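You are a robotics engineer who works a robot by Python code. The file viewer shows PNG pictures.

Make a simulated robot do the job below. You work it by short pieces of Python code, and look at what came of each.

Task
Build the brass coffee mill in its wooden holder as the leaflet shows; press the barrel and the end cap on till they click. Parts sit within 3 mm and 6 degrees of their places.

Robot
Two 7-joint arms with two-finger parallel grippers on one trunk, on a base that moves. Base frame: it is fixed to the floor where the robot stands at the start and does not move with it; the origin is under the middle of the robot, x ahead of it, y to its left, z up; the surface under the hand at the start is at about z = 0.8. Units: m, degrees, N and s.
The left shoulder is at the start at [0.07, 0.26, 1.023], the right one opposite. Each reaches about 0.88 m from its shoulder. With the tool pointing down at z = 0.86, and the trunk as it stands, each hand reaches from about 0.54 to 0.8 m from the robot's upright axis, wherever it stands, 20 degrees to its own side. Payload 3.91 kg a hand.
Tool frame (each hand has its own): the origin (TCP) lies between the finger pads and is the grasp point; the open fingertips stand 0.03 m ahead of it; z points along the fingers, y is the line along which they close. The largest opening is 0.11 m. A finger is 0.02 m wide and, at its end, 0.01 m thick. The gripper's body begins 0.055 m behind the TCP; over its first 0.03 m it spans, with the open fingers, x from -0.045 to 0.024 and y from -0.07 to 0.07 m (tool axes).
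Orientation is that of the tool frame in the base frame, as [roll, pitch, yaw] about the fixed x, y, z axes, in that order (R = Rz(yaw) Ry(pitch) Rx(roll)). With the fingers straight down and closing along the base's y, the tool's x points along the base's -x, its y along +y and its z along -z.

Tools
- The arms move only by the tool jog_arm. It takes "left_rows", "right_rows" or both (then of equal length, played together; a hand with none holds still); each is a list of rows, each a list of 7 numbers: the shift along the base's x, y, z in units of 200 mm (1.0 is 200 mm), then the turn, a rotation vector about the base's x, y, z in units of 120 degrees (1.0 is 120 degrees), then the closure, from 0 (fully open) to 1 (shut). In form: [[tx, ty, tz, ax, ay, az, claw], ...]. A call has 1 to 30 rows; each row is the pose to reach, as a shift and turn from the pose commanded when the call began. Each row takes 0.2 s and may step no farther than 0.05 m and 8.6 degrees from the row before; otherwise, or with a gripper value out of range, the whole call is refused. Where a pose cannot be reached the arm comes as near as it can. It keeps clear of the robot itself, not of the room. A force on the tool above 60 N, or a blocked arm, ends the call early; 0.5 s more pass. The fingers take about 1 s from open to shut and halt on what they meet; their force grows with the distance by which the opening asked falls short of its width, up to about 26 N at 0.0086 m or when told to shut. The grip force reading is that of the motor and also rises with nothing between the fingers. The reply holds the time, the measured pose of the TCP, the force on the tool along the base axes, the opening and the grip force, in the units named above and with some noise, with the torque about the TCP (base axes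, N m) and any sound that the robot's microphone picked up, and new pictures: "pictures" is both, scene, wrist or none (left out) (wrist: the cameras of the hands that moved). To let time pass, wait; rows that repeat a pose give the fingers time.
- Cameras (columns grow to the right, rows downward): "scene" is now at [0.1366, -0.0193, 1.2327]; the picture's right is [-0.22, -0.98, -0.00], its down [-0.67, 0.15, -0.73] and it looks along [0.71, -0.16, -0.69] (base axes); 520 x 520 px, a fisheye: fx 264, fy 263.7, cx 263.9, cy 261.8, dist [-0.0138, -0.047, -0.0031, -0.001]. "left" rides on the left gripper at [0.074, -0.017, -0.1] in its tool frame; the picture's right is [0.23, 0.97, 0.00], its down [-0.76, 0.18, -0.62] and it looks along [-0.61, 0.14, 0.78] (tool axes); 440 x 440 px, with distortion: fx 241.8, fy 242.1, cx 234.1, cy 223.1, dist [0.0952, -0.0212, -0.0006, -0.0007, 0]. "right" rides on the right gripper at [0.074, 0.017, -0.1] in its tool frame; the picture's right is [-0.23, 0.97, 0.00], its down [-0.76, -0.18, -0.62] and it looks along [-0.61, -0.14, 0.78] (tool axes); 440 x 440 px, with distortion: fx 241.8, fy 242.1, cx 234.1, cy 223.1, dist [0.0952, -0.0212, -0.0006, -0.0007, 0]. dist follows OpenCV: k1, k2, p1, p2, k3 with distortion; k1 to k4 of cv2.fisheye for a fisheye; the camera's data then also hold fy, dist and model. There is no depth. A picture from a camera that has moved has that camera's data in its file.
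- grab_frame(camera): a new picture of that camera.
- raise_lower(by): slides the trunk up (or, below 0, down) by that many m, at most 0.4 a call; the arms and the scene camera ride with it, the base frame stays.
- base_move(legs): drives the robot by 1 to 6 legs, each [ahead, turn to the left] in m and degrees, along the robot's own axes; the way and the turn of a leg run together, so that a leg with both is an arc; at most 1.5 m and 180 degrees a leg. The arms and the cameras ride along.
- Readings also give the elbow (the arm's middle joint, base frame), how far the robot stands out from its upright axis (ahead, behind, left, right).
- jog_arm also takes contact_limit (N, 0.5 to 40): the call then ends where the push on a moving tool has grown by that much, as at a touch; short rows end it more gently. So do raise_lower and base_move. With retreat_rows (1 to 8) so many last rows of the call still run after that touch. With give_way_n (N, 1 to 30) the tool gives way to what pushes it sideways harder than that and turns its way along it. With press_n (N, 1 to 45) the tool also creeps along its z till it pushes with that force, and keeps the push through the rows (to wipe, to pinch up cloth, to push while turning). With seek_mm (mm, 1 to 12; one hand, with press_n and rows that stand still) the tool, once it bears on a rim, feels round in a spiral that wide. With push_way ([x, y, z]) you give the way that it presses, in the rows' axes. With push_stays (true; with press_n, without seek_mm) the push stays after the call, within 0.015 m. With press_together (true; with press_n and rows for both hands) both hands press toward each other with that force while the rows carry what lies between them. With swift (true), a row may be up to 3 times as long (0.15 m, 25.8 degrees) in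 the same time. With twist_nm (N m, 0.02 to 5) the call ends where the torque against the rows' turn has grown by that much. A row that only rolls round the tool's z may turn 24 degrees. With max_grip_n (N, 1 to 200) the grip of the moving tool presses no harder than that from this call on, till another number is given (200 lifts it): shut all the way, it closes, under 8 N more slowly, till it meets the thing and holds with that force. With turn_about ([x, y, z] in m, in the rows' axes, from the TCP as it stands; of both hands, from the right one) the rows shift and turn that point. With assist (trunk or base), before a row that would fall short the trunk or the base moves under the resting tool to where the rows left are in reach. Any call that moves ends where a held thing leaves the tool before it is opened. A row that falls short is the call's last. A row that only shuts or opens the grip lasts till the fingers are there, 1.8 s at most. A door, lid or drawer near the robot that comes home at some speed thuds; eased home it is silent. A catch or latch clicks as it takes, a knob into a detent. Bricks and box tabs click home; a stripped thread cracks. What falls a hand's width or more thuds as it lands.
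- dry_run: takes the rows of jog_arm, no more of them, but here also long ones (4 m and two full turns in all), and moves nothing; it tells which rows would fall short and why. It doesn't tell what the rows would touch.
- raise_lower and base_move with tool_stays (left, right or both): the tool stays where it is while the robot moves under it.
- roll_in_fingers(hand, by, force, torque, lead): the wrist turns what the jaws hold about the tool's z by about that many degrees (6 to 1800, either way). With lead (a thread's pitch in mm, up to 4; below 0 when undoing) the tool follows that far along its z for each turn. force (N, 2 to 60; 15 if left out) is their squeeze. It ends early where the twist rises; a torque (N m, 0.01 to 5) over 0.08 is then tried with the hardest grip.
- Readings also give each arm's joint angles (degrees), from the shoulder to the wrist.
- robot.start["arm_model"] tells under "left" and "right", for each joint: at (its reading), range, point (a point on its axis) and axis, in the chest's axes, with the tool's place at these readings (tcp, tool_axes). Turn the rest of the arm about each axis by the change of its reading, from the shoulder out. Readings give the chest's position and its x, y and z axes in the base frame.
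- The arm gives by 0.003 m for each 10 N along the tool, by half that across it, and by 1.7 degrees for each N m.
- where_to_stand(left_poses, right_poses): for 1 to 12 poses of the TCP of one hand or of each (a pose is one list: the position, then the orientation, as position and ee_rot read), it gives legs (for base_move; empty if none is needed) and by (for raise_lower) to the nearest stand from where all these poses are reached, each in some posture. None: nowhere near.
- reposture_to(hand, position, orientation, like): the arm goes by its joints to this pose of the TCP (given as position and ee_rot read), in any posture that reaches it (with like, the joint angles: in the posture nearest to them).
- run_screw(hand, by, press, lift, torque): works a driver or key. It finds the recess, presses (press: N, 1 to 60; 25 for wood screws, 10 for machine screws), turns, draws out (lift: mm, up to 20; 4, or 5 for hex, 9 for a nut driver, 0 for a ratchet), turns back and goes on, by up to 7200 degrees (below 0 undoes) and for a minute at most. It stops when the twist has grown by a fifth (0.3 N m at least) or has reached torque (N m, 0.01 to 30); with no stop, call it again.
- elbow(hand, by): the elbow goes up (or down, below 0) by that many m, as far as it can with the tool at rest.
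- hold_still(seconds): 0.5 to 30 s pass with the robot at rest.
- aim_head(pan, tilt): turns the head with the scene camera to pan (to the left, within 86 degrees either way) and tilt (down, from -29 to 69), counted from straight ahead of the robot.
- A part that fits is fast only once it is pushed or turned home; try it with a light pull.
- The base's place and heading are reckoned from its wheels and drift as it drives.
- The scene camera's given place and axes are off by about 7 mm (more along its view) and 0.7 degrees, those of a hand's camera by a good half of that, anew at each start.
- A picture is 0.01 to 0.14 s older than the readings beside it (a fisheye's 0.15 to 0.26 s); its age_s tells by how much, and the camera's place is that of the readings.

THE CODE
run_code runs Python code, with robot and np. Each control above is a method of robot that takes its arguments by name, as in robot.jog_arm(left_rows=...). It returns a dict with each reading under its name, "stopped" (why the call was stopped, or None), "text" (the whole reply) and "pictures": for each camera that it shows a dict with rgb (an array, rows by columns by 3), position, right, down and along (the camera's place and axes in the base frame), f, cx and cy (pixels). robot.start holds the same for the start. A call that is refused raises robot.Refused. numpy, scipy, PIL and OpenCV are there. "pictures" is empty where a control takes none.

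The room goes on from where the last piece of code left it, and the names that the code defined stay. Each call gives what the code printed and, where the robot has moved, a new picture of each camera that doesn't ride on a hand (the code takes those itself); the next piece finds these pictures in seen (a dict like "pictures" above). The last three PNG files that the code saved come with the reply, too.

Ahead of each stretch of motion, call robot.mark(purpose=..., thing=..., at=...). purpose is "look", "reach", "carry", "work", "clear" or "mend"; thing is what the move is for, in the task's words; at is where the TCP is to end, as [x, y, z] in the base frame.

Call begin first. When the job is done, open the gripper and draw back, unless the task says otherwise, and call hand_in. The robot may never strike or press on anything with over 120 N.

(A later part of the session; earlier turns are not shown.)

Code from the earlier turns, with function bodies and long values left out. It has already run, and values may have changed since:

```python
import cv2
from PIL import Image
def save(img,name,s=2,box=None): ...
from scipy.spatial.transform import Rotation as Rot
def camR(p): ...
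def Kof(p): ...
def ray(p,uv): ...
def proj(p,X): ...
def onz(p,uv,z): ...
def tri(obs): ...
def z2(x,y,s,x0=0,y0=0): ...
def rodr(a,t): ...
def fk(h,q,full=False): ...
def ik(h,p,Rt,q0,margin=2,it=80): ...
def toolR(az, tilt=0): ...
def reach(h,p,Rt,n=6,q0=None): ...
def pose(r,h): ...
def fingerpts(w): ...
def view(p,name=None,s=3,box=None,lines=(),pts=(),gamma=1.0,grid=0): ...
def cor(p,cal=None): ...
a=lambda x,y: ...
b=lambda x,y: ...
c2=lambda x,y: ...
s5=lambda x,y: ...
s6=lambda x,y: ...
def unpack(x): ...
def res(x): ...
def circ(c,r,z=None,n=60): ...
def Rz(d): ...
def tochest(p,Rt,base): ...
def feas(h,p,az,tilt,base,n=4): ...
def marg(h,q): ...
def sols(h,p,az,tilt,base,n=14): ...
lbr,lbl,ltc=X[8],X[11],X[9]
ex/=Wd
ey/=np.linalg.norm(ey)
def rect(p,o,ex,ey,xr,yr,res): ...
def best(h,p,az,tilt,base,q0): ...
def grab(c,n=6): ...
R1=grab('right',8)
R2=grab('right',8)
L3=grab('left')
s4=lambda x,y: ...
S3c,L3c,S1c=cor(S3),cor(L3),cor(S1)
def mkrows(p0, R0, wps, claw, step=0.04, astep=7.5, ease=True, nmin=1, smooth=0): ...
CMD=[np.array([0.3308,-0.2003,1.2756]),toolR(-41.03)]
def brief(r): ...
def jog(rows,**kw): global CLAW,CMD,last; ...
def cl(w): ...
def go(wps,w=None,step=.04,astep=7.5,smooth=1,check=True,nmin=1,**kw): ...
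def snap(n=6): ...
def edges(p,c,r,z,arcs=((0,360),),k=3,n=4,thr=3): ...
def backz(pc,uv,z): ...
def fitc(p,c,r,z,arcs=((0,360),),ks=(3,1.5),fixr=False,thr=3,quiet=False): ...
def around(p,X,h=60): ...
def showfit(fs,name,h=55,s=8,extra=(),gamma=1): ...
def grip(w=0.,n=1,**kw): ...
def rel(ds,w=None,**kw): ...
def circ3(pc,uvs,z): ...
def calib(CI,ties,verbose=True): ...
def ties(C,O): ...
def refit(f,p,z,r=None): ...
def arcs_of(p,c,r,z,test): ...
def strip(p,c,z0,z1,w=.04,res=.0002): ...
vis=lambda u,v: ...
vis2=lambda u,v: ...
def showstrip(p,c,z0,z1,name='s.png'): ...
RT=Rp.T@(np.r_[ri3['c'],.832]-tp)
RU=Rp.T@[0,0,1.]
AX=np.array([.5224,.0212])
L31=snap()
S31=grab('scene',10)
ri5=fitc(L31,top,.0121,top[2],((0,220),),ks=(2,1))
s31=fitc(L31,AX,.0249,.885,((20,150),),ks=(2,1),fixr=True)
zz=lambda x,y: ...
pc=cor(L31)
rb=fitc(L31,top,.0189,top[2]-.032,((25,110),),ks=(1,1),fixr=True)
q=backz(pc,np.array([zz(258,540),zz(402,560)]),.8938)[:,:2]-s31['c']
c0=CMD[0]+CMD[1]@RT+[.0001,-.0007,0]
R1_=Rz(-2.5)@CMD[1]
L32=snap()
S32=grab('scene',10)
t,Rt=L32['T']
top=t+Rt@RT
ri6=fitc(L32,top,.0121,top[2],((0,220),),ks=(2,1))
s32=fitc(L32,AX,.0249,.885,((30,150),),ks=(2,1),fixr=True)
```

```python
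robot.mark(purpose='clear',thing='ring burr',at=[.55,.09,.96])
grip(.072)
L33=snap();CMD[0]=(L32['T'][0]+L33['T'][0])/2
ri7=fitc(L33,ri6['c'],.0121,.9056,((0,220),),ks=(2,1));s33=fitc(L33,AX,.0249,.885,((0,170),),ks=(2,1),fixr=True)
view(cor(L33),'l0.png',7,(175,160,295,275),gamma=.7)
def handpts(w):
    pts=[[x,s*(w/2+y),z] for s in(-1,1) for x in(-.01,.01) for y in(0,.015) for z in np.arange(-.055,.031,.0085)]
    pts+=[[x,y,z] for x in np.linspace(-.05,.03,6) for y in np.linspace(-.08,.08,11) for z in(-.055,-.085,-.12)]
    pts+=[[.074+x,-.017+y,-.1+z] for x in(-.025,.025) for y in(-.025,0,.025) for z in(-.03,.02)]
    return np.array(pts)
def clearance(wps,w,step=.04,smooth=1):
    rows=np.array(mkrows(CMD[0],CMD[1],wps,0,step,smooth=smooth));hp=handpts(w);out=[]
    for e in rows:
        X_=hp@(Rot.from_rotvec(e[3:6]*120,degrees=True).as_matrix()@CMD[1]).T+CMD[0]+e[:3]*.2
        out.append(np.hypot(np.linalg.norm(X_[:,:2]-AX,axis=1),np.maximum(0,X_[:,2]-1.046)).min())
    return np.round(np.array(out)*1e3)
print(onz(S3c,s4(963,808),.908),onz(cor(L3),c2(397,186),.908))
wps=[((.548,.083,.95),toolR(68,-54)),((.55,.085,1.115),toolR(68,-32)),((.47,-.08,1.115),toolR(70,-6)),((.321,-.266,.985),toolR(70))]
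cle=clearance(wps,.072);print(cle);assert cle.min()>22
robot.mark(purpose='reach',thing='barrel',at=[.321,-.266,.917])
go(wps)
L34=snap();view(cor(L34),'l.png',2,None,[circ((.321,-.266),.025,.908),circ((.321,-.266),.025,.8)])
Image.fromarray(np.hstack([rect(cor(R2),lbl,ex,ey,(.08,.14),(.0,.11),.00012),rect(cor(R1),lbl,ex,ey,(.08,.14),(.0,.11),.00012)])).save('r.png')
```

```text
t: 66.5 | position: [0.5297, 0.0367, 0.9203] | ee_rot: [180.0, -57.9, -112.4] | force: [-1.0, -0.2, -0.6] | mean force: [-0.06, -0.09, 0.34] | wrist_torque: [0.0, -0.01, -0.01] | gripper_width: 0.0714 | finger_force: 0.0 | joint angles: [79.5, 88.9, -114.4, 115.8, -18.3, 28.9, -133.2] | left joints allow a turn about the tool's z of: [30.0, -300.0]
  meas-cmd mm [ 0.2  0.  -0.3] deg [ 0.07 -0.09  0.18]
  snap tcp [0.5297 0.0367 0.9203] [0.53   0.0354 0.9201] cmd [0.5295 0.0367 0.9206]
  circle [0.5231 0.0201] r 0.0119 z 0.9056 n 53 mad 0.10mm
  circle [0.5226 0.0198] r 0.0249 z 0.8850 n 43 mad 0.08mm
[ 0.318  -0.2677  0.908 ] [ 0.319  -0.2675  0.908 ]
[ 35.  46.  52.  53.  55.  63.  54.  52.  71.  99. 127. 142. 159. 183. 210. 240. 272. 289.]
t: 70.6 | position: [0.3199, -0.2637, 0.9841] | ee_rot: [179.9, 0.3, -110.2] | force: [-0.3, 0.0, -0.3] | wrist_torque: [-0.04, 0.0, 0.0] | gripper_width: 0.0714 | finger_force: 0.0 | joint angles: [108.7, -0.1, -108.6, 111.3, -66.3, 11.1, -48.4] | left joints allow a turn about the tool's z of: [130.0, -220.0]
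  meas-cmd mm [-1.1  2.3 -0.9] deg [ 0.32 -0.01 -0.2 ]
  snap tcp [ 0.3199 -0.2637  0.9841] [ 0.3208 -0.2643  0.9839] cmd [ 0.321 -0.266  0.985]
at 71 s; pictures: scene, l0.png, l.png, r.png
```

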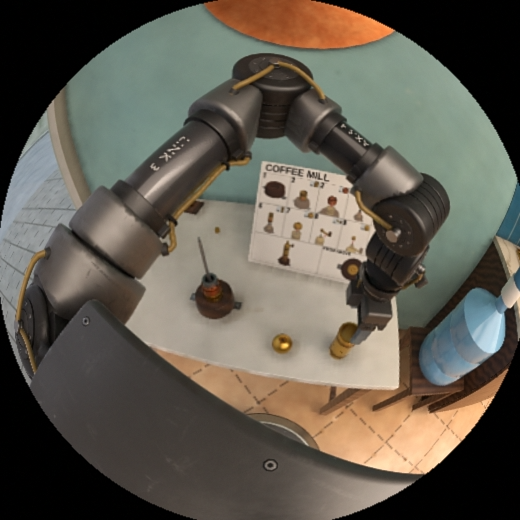

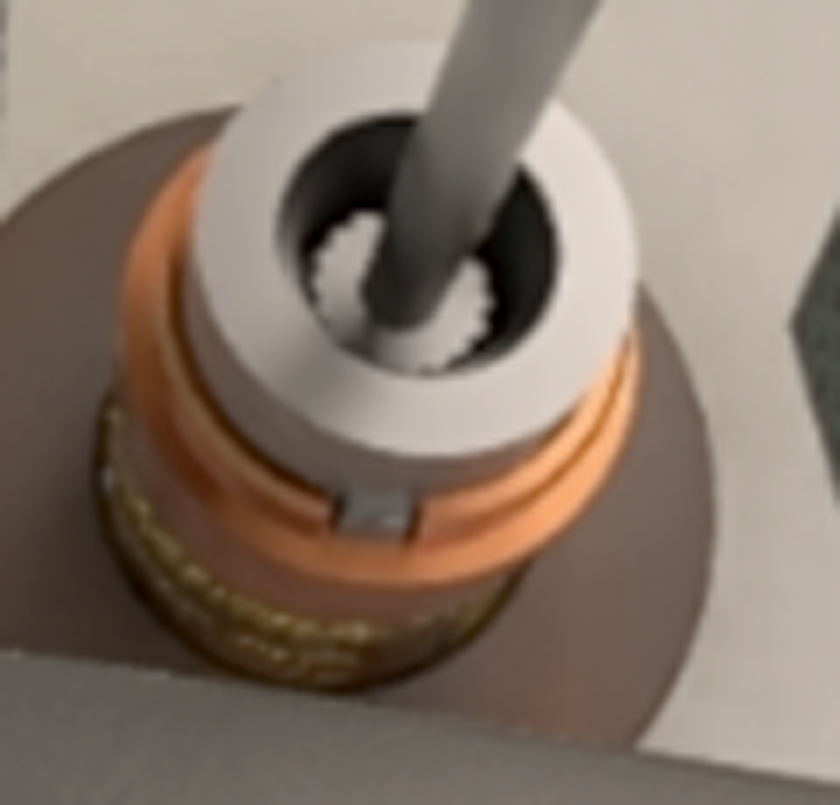

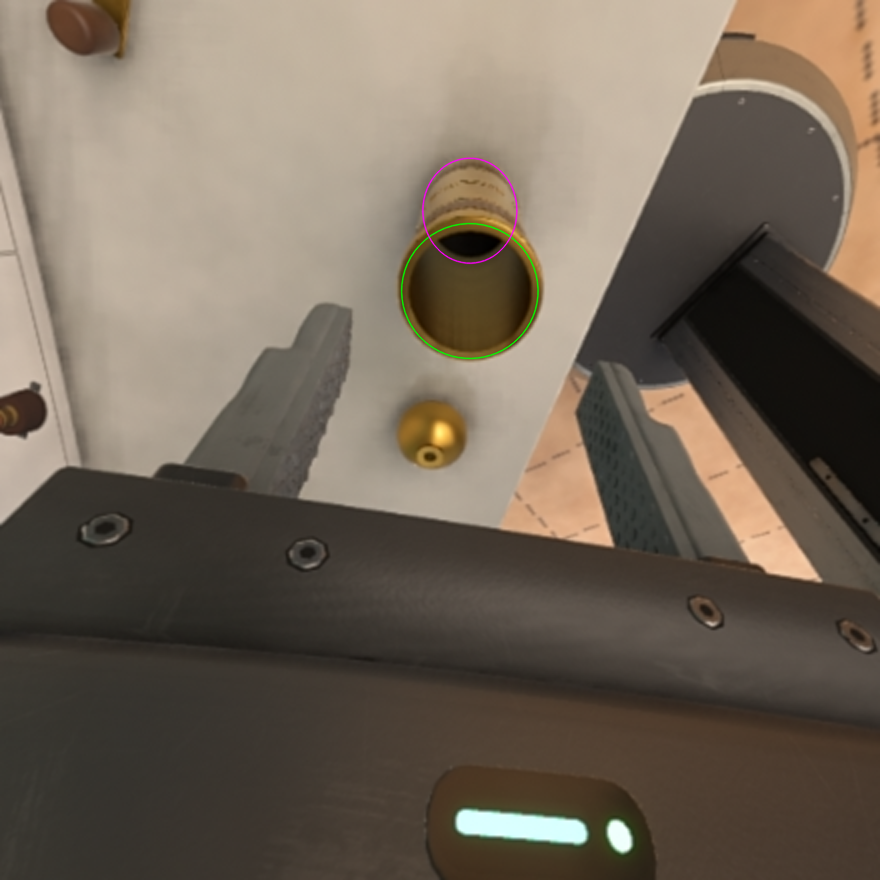

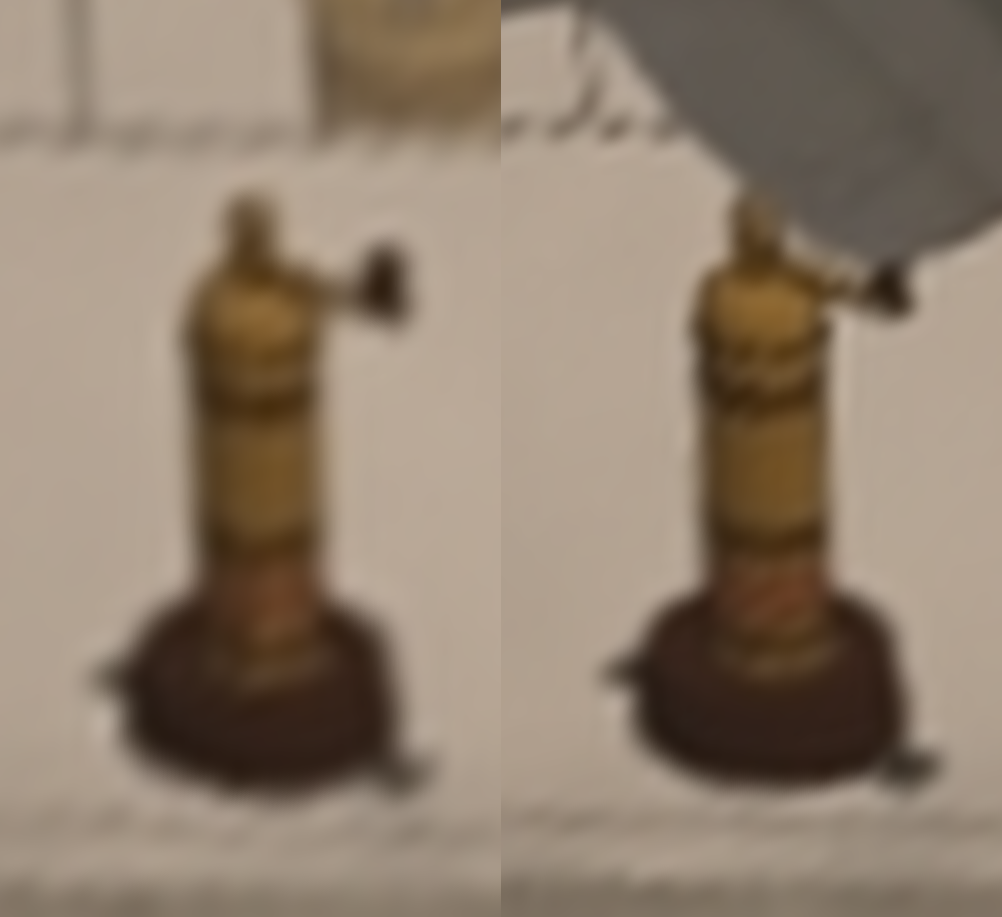

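```python
bo=fitc(L34,(.321,-.2665),.0262,.908,((0,170),),ks=(2,1));bb=fitc(L34,(.321,-.2665),.025,.8,((200,330),),ks=(2,1),fixr=True)
for z in (.904,.912): refit(bo,L34,z)
dm=fitc(L34,onz(cor(L34),c2(432,434),.808),.025,.808,((170,350),),ks=(2,1))
BC=(bo['c']+bb['c'])/2
go([((BC[0]+.0006,BC[1]-.0015,.917),toolR(70))],step=.02)
L35=snap();t,Rt=L35['T']
bo2=fitc(L35,BC,bo['r'],.908,((0,170),),ks=(2.5,1));bb2=fitc(L35,BC,.025,.8,((210,320),),ks=(2,1),fixr=True)
showfit([bo2,bb2],'l.png',85,6,gamma=.7)
```

```text
circle [ 0.3208 -0.2664] r 0.0265 z 0.9080 n 43 mad 0.08mm
  circle [ 0.3208 -0.2646] r 0.0250 z 0.8000 n 26 mad 0.18mm
  refit [ 0.321  -0.2648] r 0.0271 z 0.9040
  refit [ 0.3206 -0.2681] r 0.0259 z 0.9120
  circle [ 0.3646 -0.1334] r 0.0234 z 0.8080 n 37 mad 0.23mm
t: 72.0 | position: [0.3217, -0.2659, 0.9155] | ee_rot: [179.9, 0.3, -110.2] | force: [-0.2, -0.1, -0.7] | wrist_torque: [0.04, -0.01, -0.02] | gripper_width: 0.0714 | finger_force: 0.1 | joint angles: [101.6, -2.0, -114.5, 108.1, -63.1, 3.8, -50.6] | left joints allow a turn about the tool's z of: [130.0, -220.0]
  meas-cmd mm [ 0.3  1.1 -1.5] deg [ 0.32 -0.01 -0.2 ]
  snap tcp [ 0.3217 -0.2659  0.9155] [ 0.3214 -0.2669  0.916 ] cmd [ 0.3214 -0.267   0.917 ]
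  circle [ 0.3209 -0.2666] r 0.0258 z 0.9080 n 16 mad 0.15mm
  circle [ 0.321  -0.2659] r 0.0250 z 0.8000 n 26 mad 0.16mm
at 72 s; pictures: scene, l.png
```

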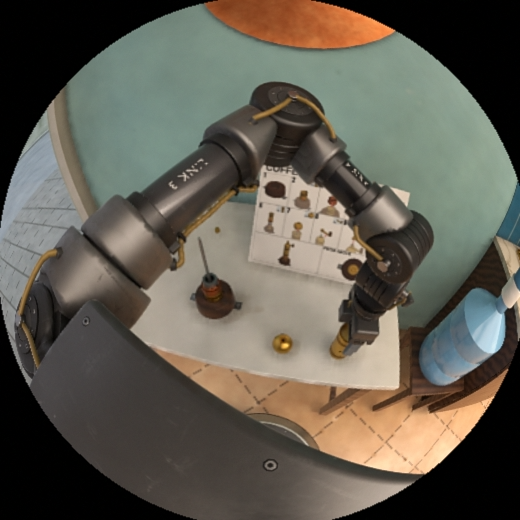

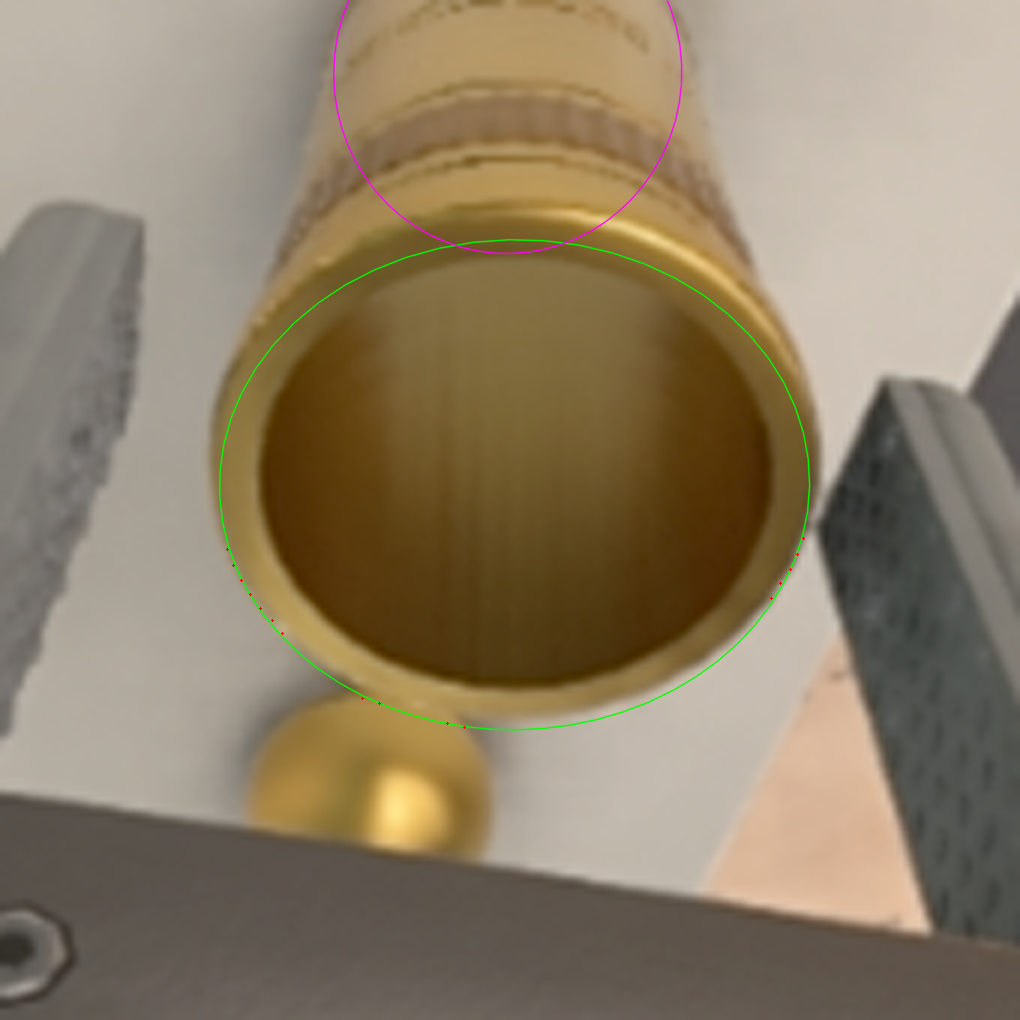

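```python
bx=around(L35,[*bo2['c'],.908],85);zz=lambda x,y:z2(x,y,6,*bx[:2]);pc=cor(L35)
c,r=circ3(pc,[zz(260,470),zz(773,470),zz(515,688),zz(515,250)],.905);bi=fitc(L35,c,r,.905,ks=(1,1))
bi0=fitc(L34,c,r,.905,((-30,200),),ks=(1.2,1))
AX=np.array([.5224,.0208])
wps=[((.323,-.264,.98),toolR(70)),((.45,-.085,1.178),toolR(80)),((AX[0],AX[1],1.178),toolR(90))]
rows=mkrows(CMD[0],CMD[1],wps,1,.035,smooth=1);d=robot.dry_run(left_rows=rows);print(d['text'])
assert 'every row is in reach' in d['text']
grip(0)
L36=snap();bi2=fitc(L36,bi['c'],bi['r'],.905,ks=(2.5,1));bb3=fitc(L36,bb2['c'],.025,.8,((210,320),),ks=(2,1),fixr=True)
robot.mark(purpose='carry',thing='barrel over the shaft onto the housing',at=[.5224,.0208,1.002])
go(wps,step=.035)
L37=snap();S37=grab('scene',10);t,Rt=L37['T']
tp,Rp=L36['T'];BT=Rp.T@(np.r_[bi2['c'],.905]-tp);BB=Rp.T@(np.r_[bb3['c'],.8]-tp);print(BT,BB,t+Rt@BT,t+Rt@BB)
bi3=fitc(L37,t+Rt@BT,bi['r'],(t+Rt@BT)[2],ks=(2,1));bb4=fitc(L37,t+Rt@BB,.025,(t+Rt@BB)[2],((230,340),),ks=(2,1),fixr=True)
view(cor(L37),'l.png',5,(140,40,330,270),[circ(AX,.0497,.8373),circ(AX,.025,.885),circ(t+Rt@BB,.025)],bb4['e'],gamma=.7)
showstrip(S37,AX,.97,1.15)
```

```text
circle [ 0.3208 -0.2665] r 0.0230 z 0.9050 n 89 mad 0.05mm
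  circle [ 0.321 -0.265] r 0.0229 z 0.9050 n 58 mad 0.07mm
every row is in reach
t: 73.2 | position: [0.3207, -0.2661, 0.9163] | ee_rot: [180.0, 0.2, -110.2] | force: [0.6, 1.3, 0.1] | mean force: [-0.21, 0.22, 0.61] | wrist_torque: [0.01, 0.01, 0.0] | gripper_width: 0.0535 | finger_force: 26.2 | joint angles: [101.6, -2.1, -114.4, 108.1, -63.1, 3.8, -50.6] | left joints allow a turn about the tool's z of: [130.0, -220.0]
  meas-cmd mm [-0.7  0.9 -0.7] deg [ 0.19 -0.07 -0.2 ]
  snap tcp [ 0.3207 -0.2661  0.9163] [ 0.3212 -0.267   0.9172] cmd [ 0.3214 -0.267   0.917 ]
  circle [ 0.3207 -0.2662] r 0.0230 z 0.9050 n 88 mad 0.06mm
  circle [ 0.3209 -0.266 ] r 0.0250 z 0.8000 n 27 mad 0.16mm
t: 76.7 | position: [0.5209, 0.0213, 1.1772] | ee_rot: [179.8, 0.3, -90.2] | force: [-0.8, -0.1, -3.5] | wrist_torque: [0.02, 0.01, 0.04] | gripper_width: 0.0535 | finger_force: 25.7 | joint angles: [151.8, 50.9, -126.4, 128.9, -80.0, 37.2, -70.1] | left joints allow a turn about the tool's z of: [100.0, -240.0]
  meas-cmd mm [-1.5  0.5 -0.8] deg [ 0.3  0.2 -0.2]
  snap tcp [0.5209 0.0213 1.1772] [0.5217 0.0206 1.1775] cmd [0.5224 0.0208 1.178 ]
[-0.0002  0.0004  0.0118] [-0.0003  0.0003  0.1168] [0.5209 0.0212 1.1656] [0.5205 0.0217 1.0606]
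  circle [0.5209 0.0213] r 0.0231 z 1.1656 n 90 mad 0.07mm
  circle [0.52   0.0213] r 0.0250 z 1.0606 n 24 mad 0.25mm
at 77 s; pictures: scene, l.png, s.png
```

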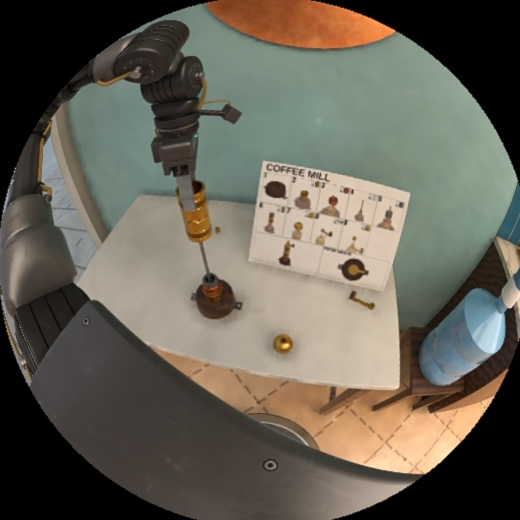

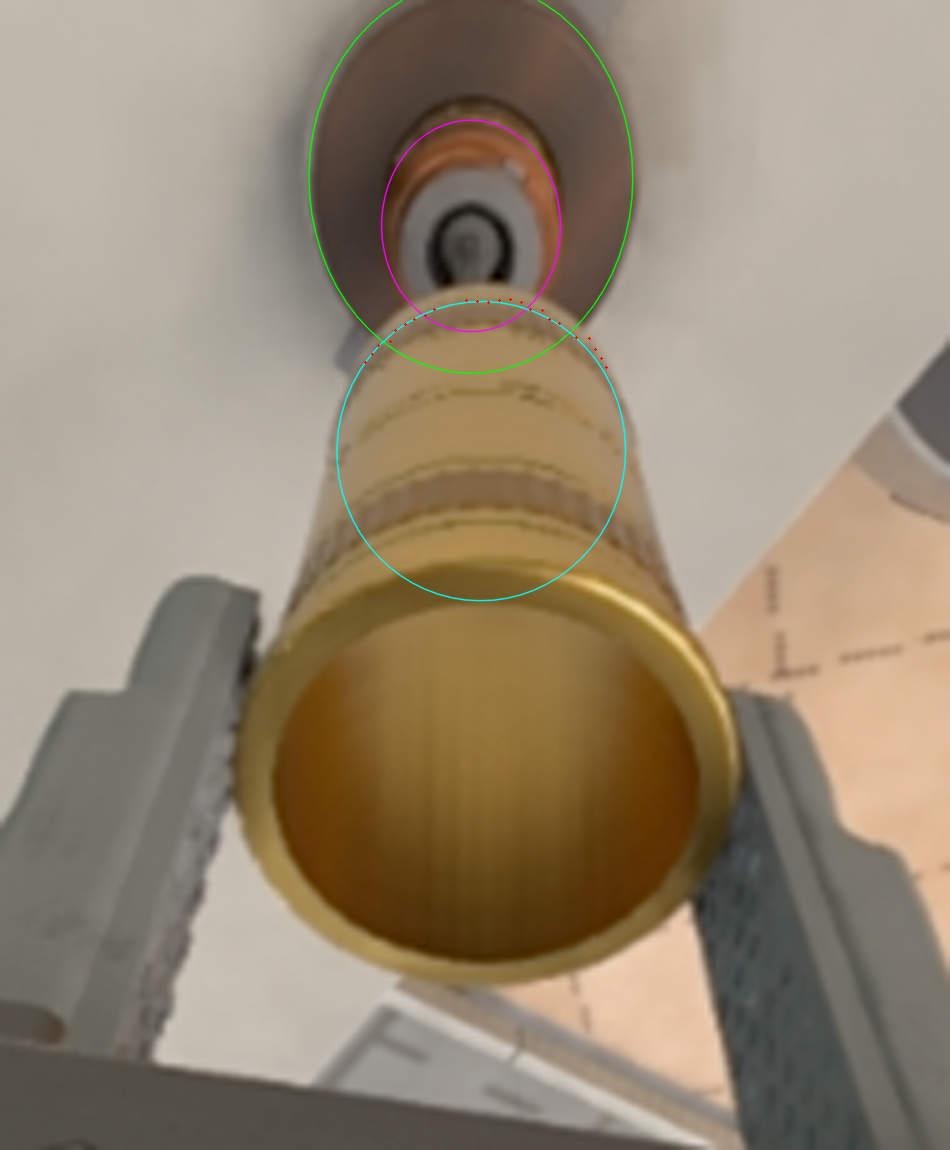

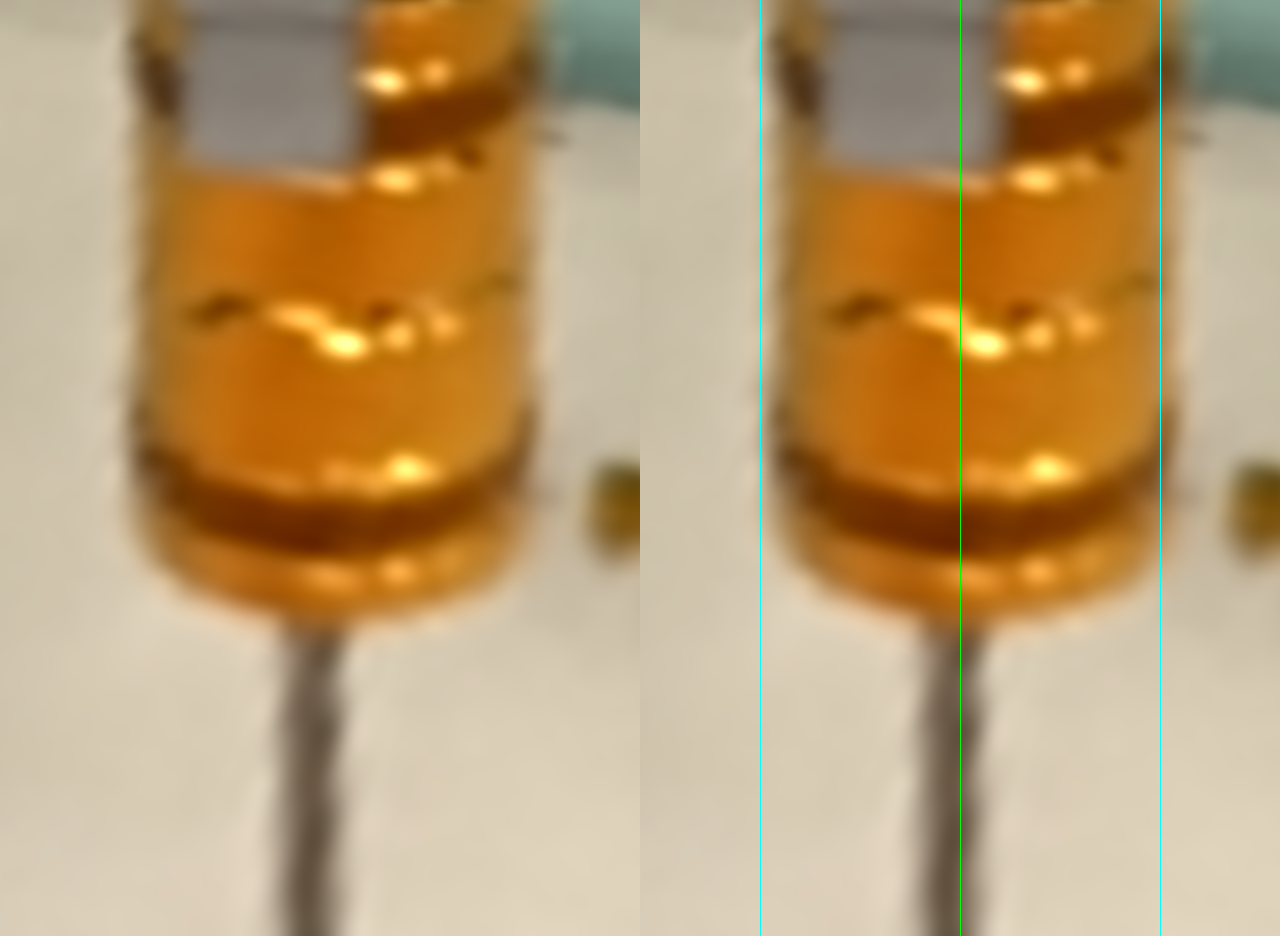

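```python
ims=[]
for p,f in ((L34,bb),(L36,bb3),(L37,bb4)):
    u=proj(cor(p),[*f['c'],f['z']])[0].astype(int)
    ims.append(view(cor(p),None,7,(u[0]-38,u[1]-45,u[0]+38,u[1]+45),[circ(f['c'],.025,f['z'])],gamma=1.2))
Image.fromarray(np.hstack(ims)).save('l.png')
im,exx=strip(S37,AX,.86,1.19,res=.0003);im=np.clip((im-20)*1.5,0,255).astype(np.uint8);im[:,[133-83,133,133+83]]=(0,255,0)
Image.fromarray(cv2.resize(im,None,fx=3,fy=1)).save('s.png')
h37=fitc(L37,AX,.0497,.8373,((150,390),),ks=(2,1));r37=fitc(L37,AX,.0121,.9056,((130,410),),ks=(1.5,1))
```

```text
circle [0.5212 0.0228] r 0.0499 z 0.8373 n 56 mad 0.24mm
  circle [0.5221 0.0226] r 0.0119 z 0.9056 n 67 mad 0.13mm
at 77 s; pictures: l.png, s.png
```

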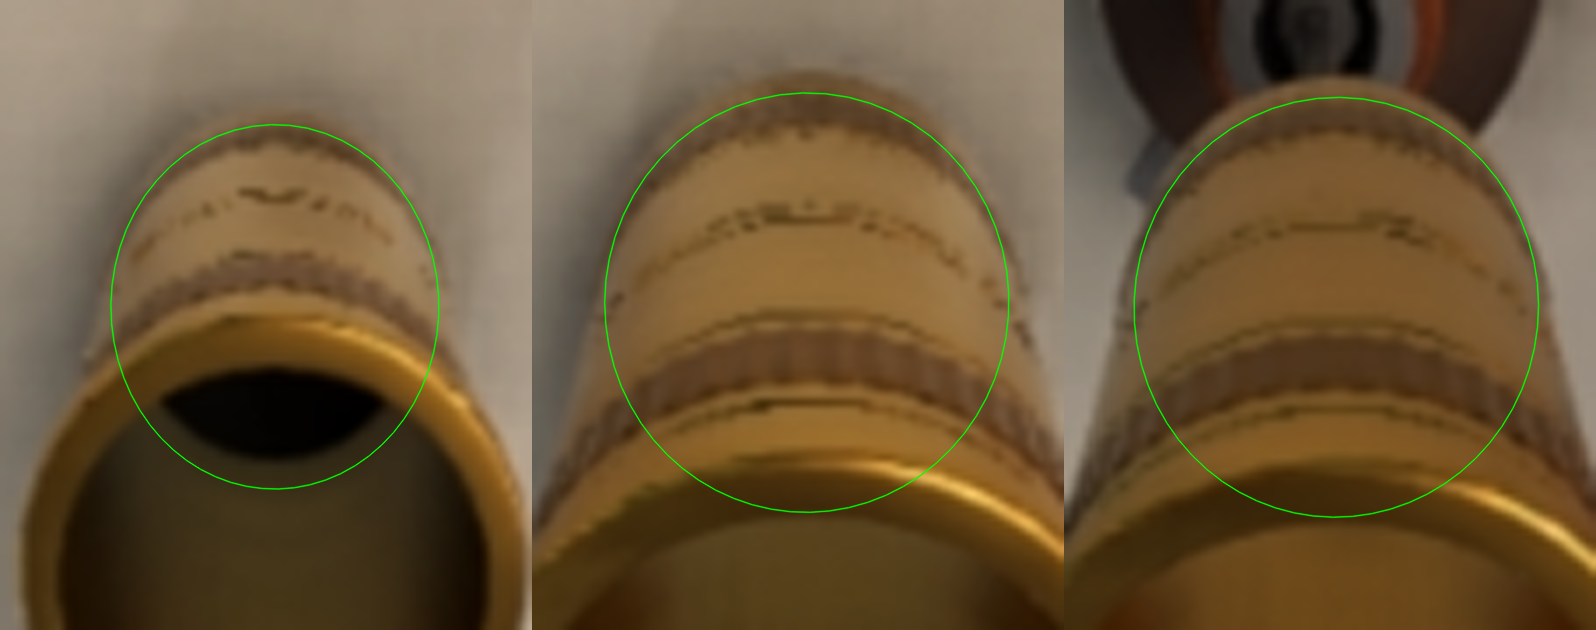

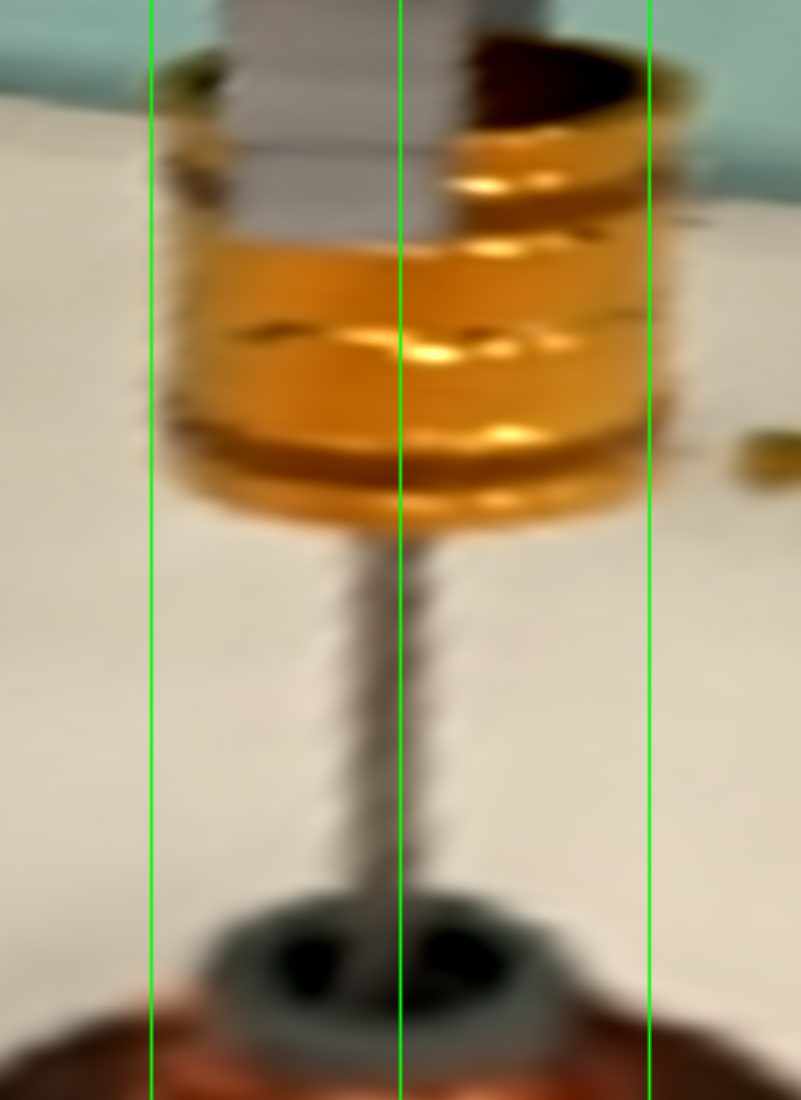

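```python
t,Rt=L37['T'];zb=(t+Rt@BB)[2]
bb4=fitc(L37,bb4['c']+[0,-.0028],.025,zb,((235,330),),ks=(1,1),fixr=True)
BB=Rt.T@(np.r_[bb4['c'],zb]-t);print(BB)
d=np.r_[np.array([.5224,.0218])-bb4['c'],.916-zb];print(d)
R1_=Rot.from_rotvec([-.0,-.2,0],degrees=True).as_matrix()@CMD[1]
go([(CMD[0]+d+(CMD[1]-R1_)@BB,R1_)],step=.022)
L38=snap();S38=grab('scene',10);t,Rt=L38['T'];print(t+Rt@BB)
h38=fitc(L38,AX,.0497,.8373,((170,390),),ks=(2,1));s38=fitc(L38,AX,.0249,.885,((220,340),),ks=(1.5,1),fixr=True)
bb5=fitc(L38,t+Rt@BB,.025,(t+Rt@BB)[2],((235,330),),ks=(1,1),fixr=True)
showfit([s38,bb5,h38],'l.png',50,9,gamma=.7)
showstrip(S38,AX,.82,1.0)
```

```text
circle [0.521  0.0194] r 0.0250 z 1.0606 n 23 mad 0.04mm
[ 0.002  -0.0002  0.1168]
[ 0.0014  0.0024 -0.1446]
t: 78.9 | position: [0.5223, 0.0239, 1.0328] | ee_rot: [179.8, 0.2, -90.2] | force: [-0.2, 0.0, -4.3] | wrist_torque: [-0.01, -0.02, 0.02] | gripper_width: 0.0535 | finger_force: 26.3 | joint angles: [132.2, 54.5, -131.4, 136.0, -69.9, 12.5, -64.1] | left joints allow a turn about the tool's z of: [100.0, -230.0]
  meas-cmd mm [-1.1  0.7 -0.6] deg [ 0.2  0.4 -0.2]
  snap tcp [0.5223 0.0239 1.0328] [0.5241 0.0229 1.0314] cmd [0.5234 0.0232 1.0334]
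[0.5231 0.0216 0.9154]
  circle [0.5225 0.0221] r 0.0498 z 0.8373 n 51 mad 0.18mm
  circle [0.5229 0.022 ] r 0.0249 z 0.8850 n 25 mad 0.07mm
  circle [0.523  0.0218] r 0.0250 z 0.9154 n 19 mad 0.11mm
at 79 s; pictures: scene, l.png, s.png
```

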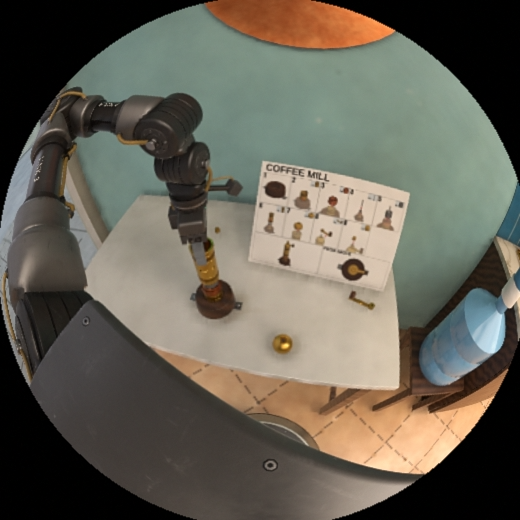

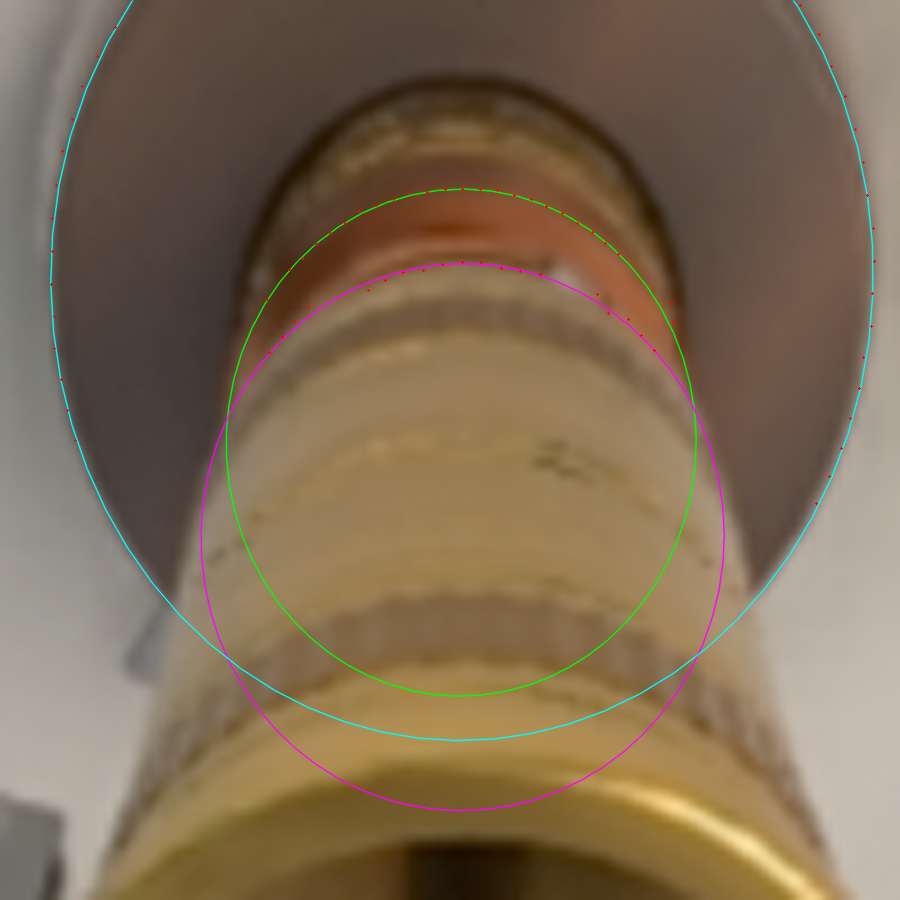

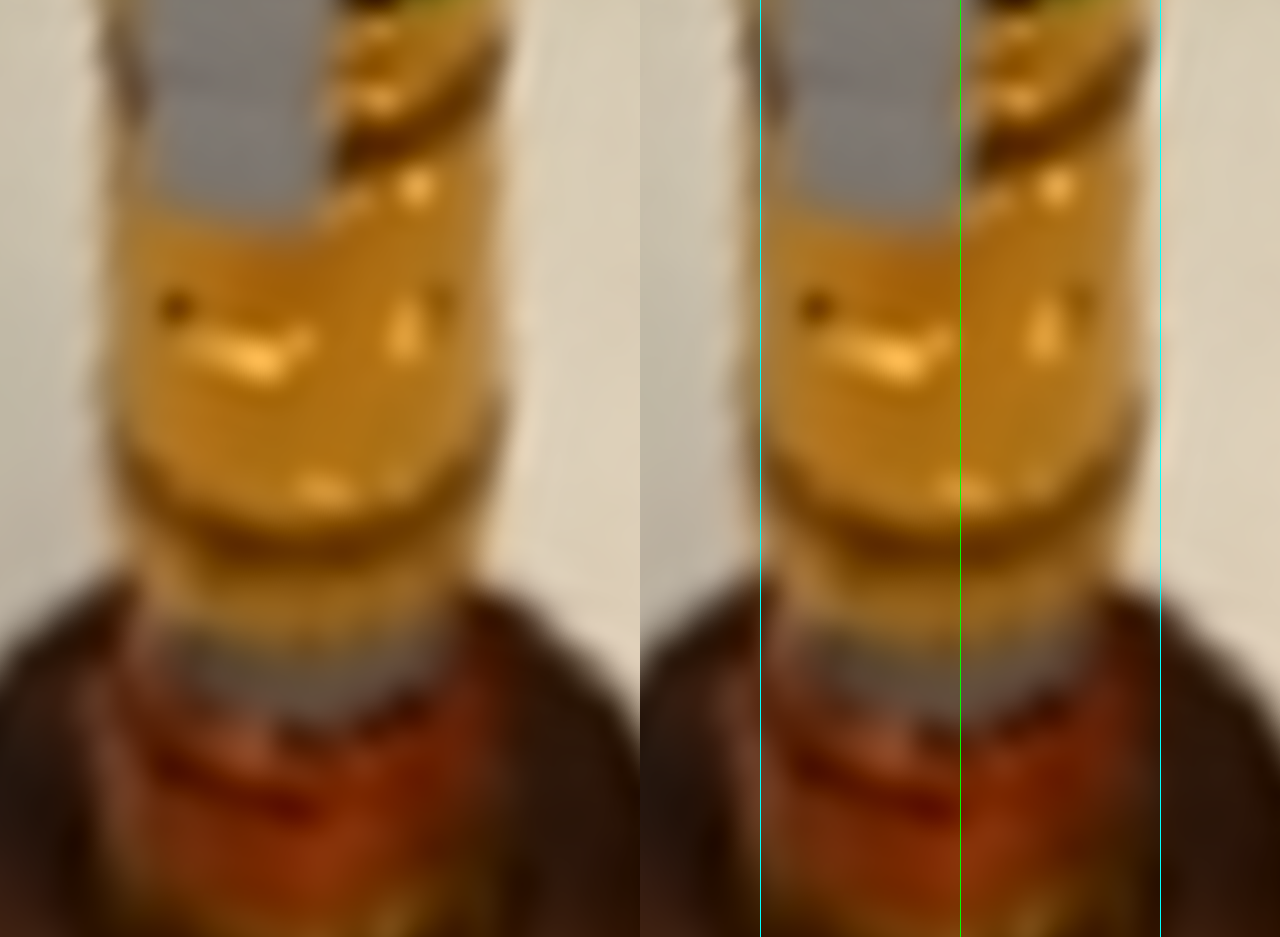

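```python
go([(CMD[0]+[-.0001,.0001,-.036],CMD[1])],step=.0025,smooth=0,contact_limit=8)
L39=snap();S39=grab('scene',10);t,Rt=L39['T'];print(t+Rt@BB)
h39=fitc(L39,AX,.0497,.8373,((170,390),),ks=(2,1))
view(cor(L39),'l.png',5,(140,60,330,290),[circ(h39['c'],.025,.885)],gamma=.7)
showstrip(S39,AX,.82,1.0)
```

```text
(cmd reset) stopped in row 14 (left hand): the force on the tool changed by as much as was asked; the commanded pose now lies on the row's line, as far along as the tool got
t: 82.3 | position: [0.5227, 0.0241, 1.0049] | ee_rot: [180.0, 0.3, -90.2] | force: [0.2, 0.4, -3.8] | wrist_torque: [0.01, -0.02, -0.03] | gripper_width: 0.0535 | finger_force: 26.4 | joint angles: [125.8, 55.4, -129.0, 135.8, -70.5, 7.7, -64.2] | left joints allow a turn about the tool's z of: [100.0, -230.0] | stopped in row 14 (left hand): the force on the tool changed by as much as was asked; the commanded pose now lies on the row's line, as far along as the tool got
  meas-cmd mm [0. 0. 0.] deg [0. 0. 0.]
  snap tcp [0.5227 0.0241 1.0049] [0.523  0.0233 1.006 ] cmd [0.5227 0.0241 1.0049]
[0.5229 0.0222 0.8887]
  circle [0.5222 0.0225] r 0.0499 z 0.8373 n 52 mad 0.14mm
at 82 s; pictures: scene, l.png, s.png
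```

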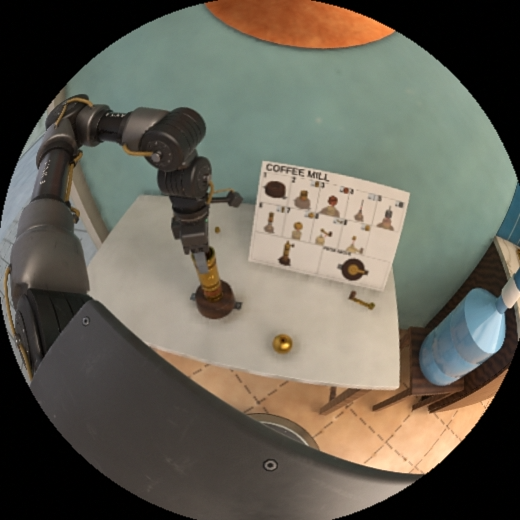

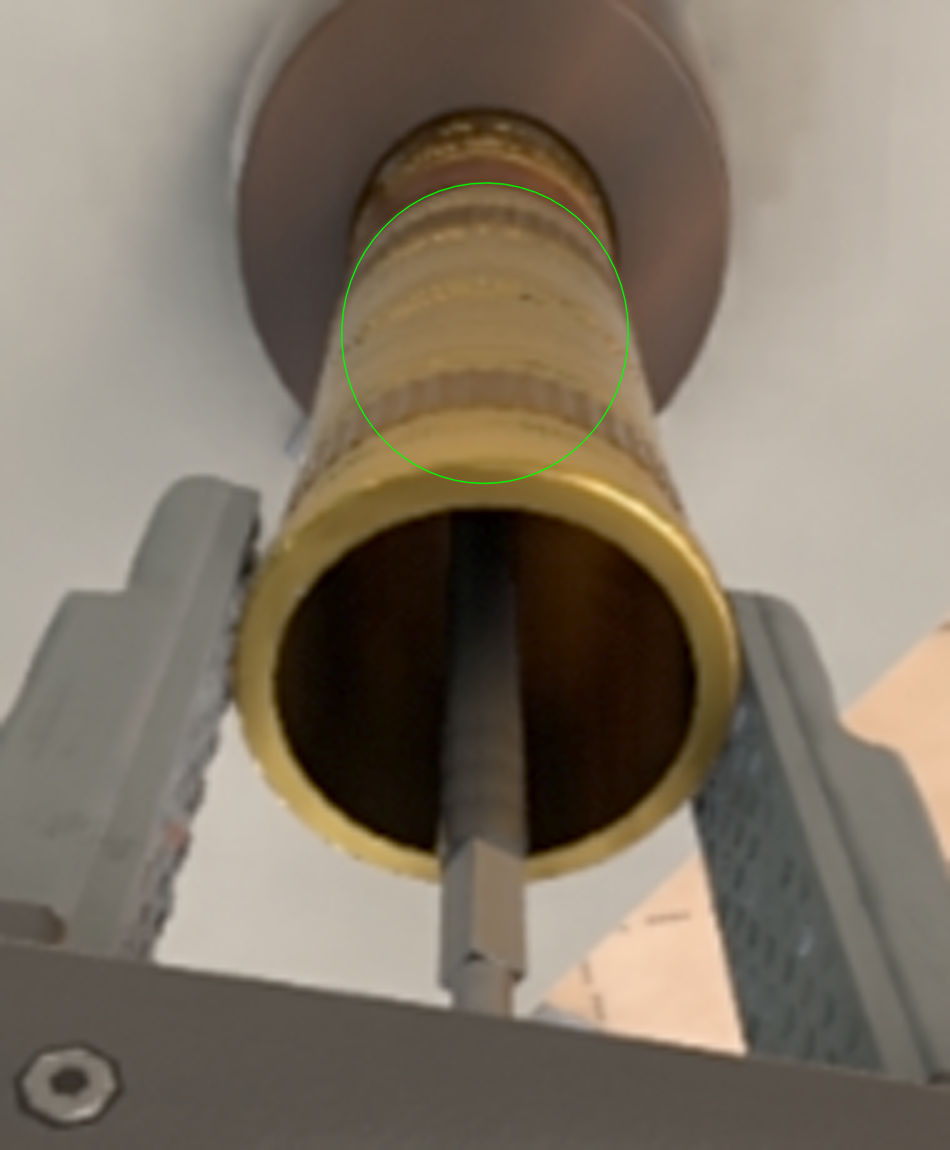

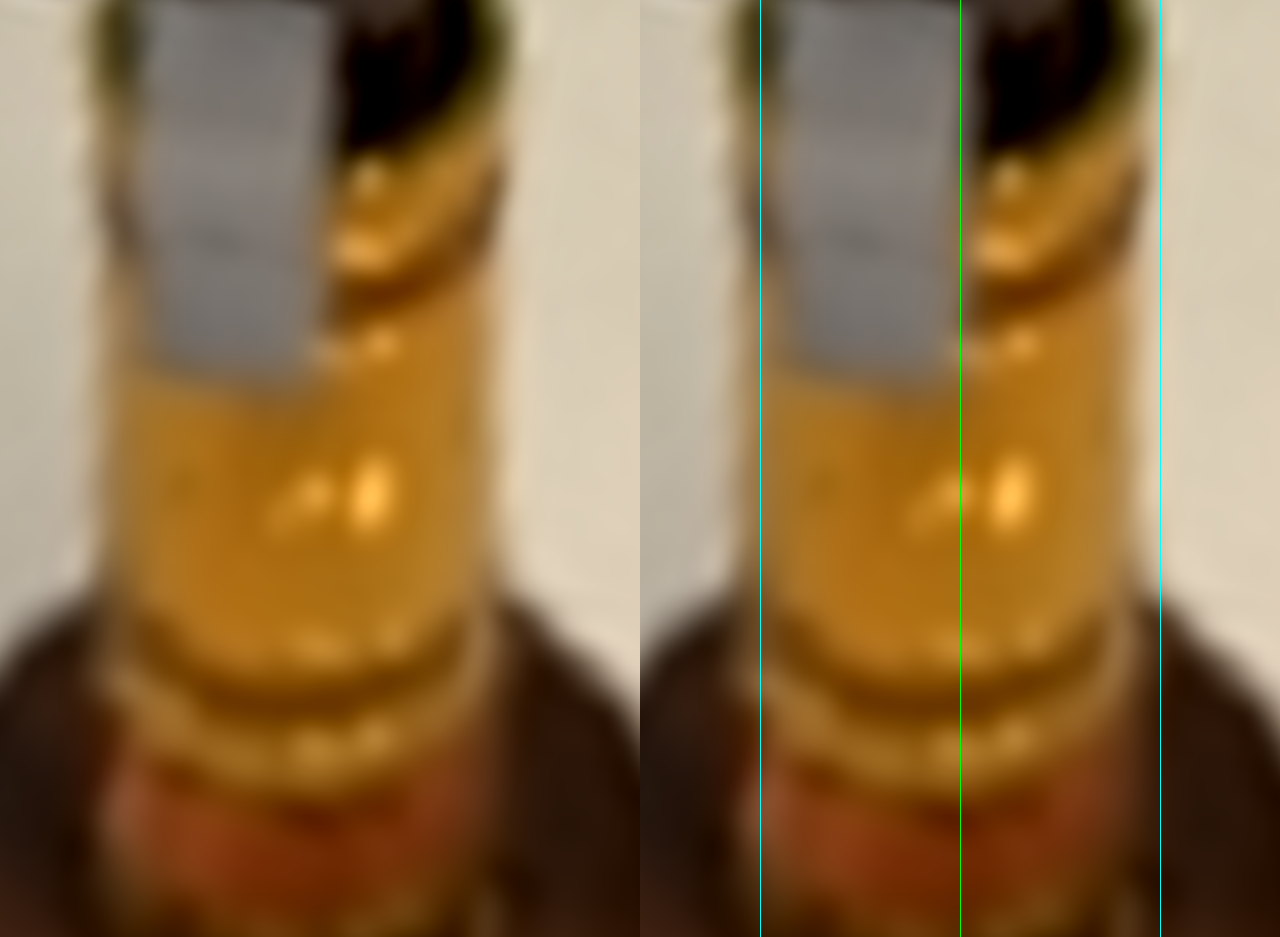

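```python
robot.mark(purpose='work',thing='press the barrel on till it clicks',at=[.5228,.0237,1.0015])
r=rel([(0,0,-z) for z in np.linspace(.0015,.013,10)],contact_limit=30)
print([k for k in r if k not in robot.start])
L40=snap();S40=grab('scene',10);t,Rt=L40['T'];print(t+Rt@BB)
h40=fitc(L40,AX,.0497,.8373,((170,390),),ks=(2,1))
view(cor(L40),'l.png',5,(140,60,330,290),[circ(h40['c'],.025,.885)],gamma=.7)
showstrip(S40,AX,.82,1.0)
```

```text
(cmd reset) None
t: 84.4 | position: [0.522, 0.0227, 1.0018] | ee_rot: [-179.7, 0.0, -90.1] | force: [2.0, 1.4, 16.3] | wrist_torque: [-0.05, 0.0, 0.03] | gripper_width: 0.0538 | finger_force: 26.0 | joint angles: [124.9, 55.5, -129.0, 135.6, -70.3, 6.6, -64.5] | left joints allow a turn about the tool's z of: [100.0, -230.0] | heard: snap
  meas-cmd mm [0. 0. 0.] deg [0. 0. 0.]
["left joints allow a turn about the tool's z of", 'heard']
  snap tcp [0.522  0.0227 1.0018] [0.5235 0.023  1.0023] cmd [0.522  0.0227 1.0018]
[0.5236 0.0208 0.8853]
  circle [0.5227 0.0219] r 0.0498 z 0.8373 n 50 mad 0.12mm
at 84 s; pictures: scene, l.png, s.png
```

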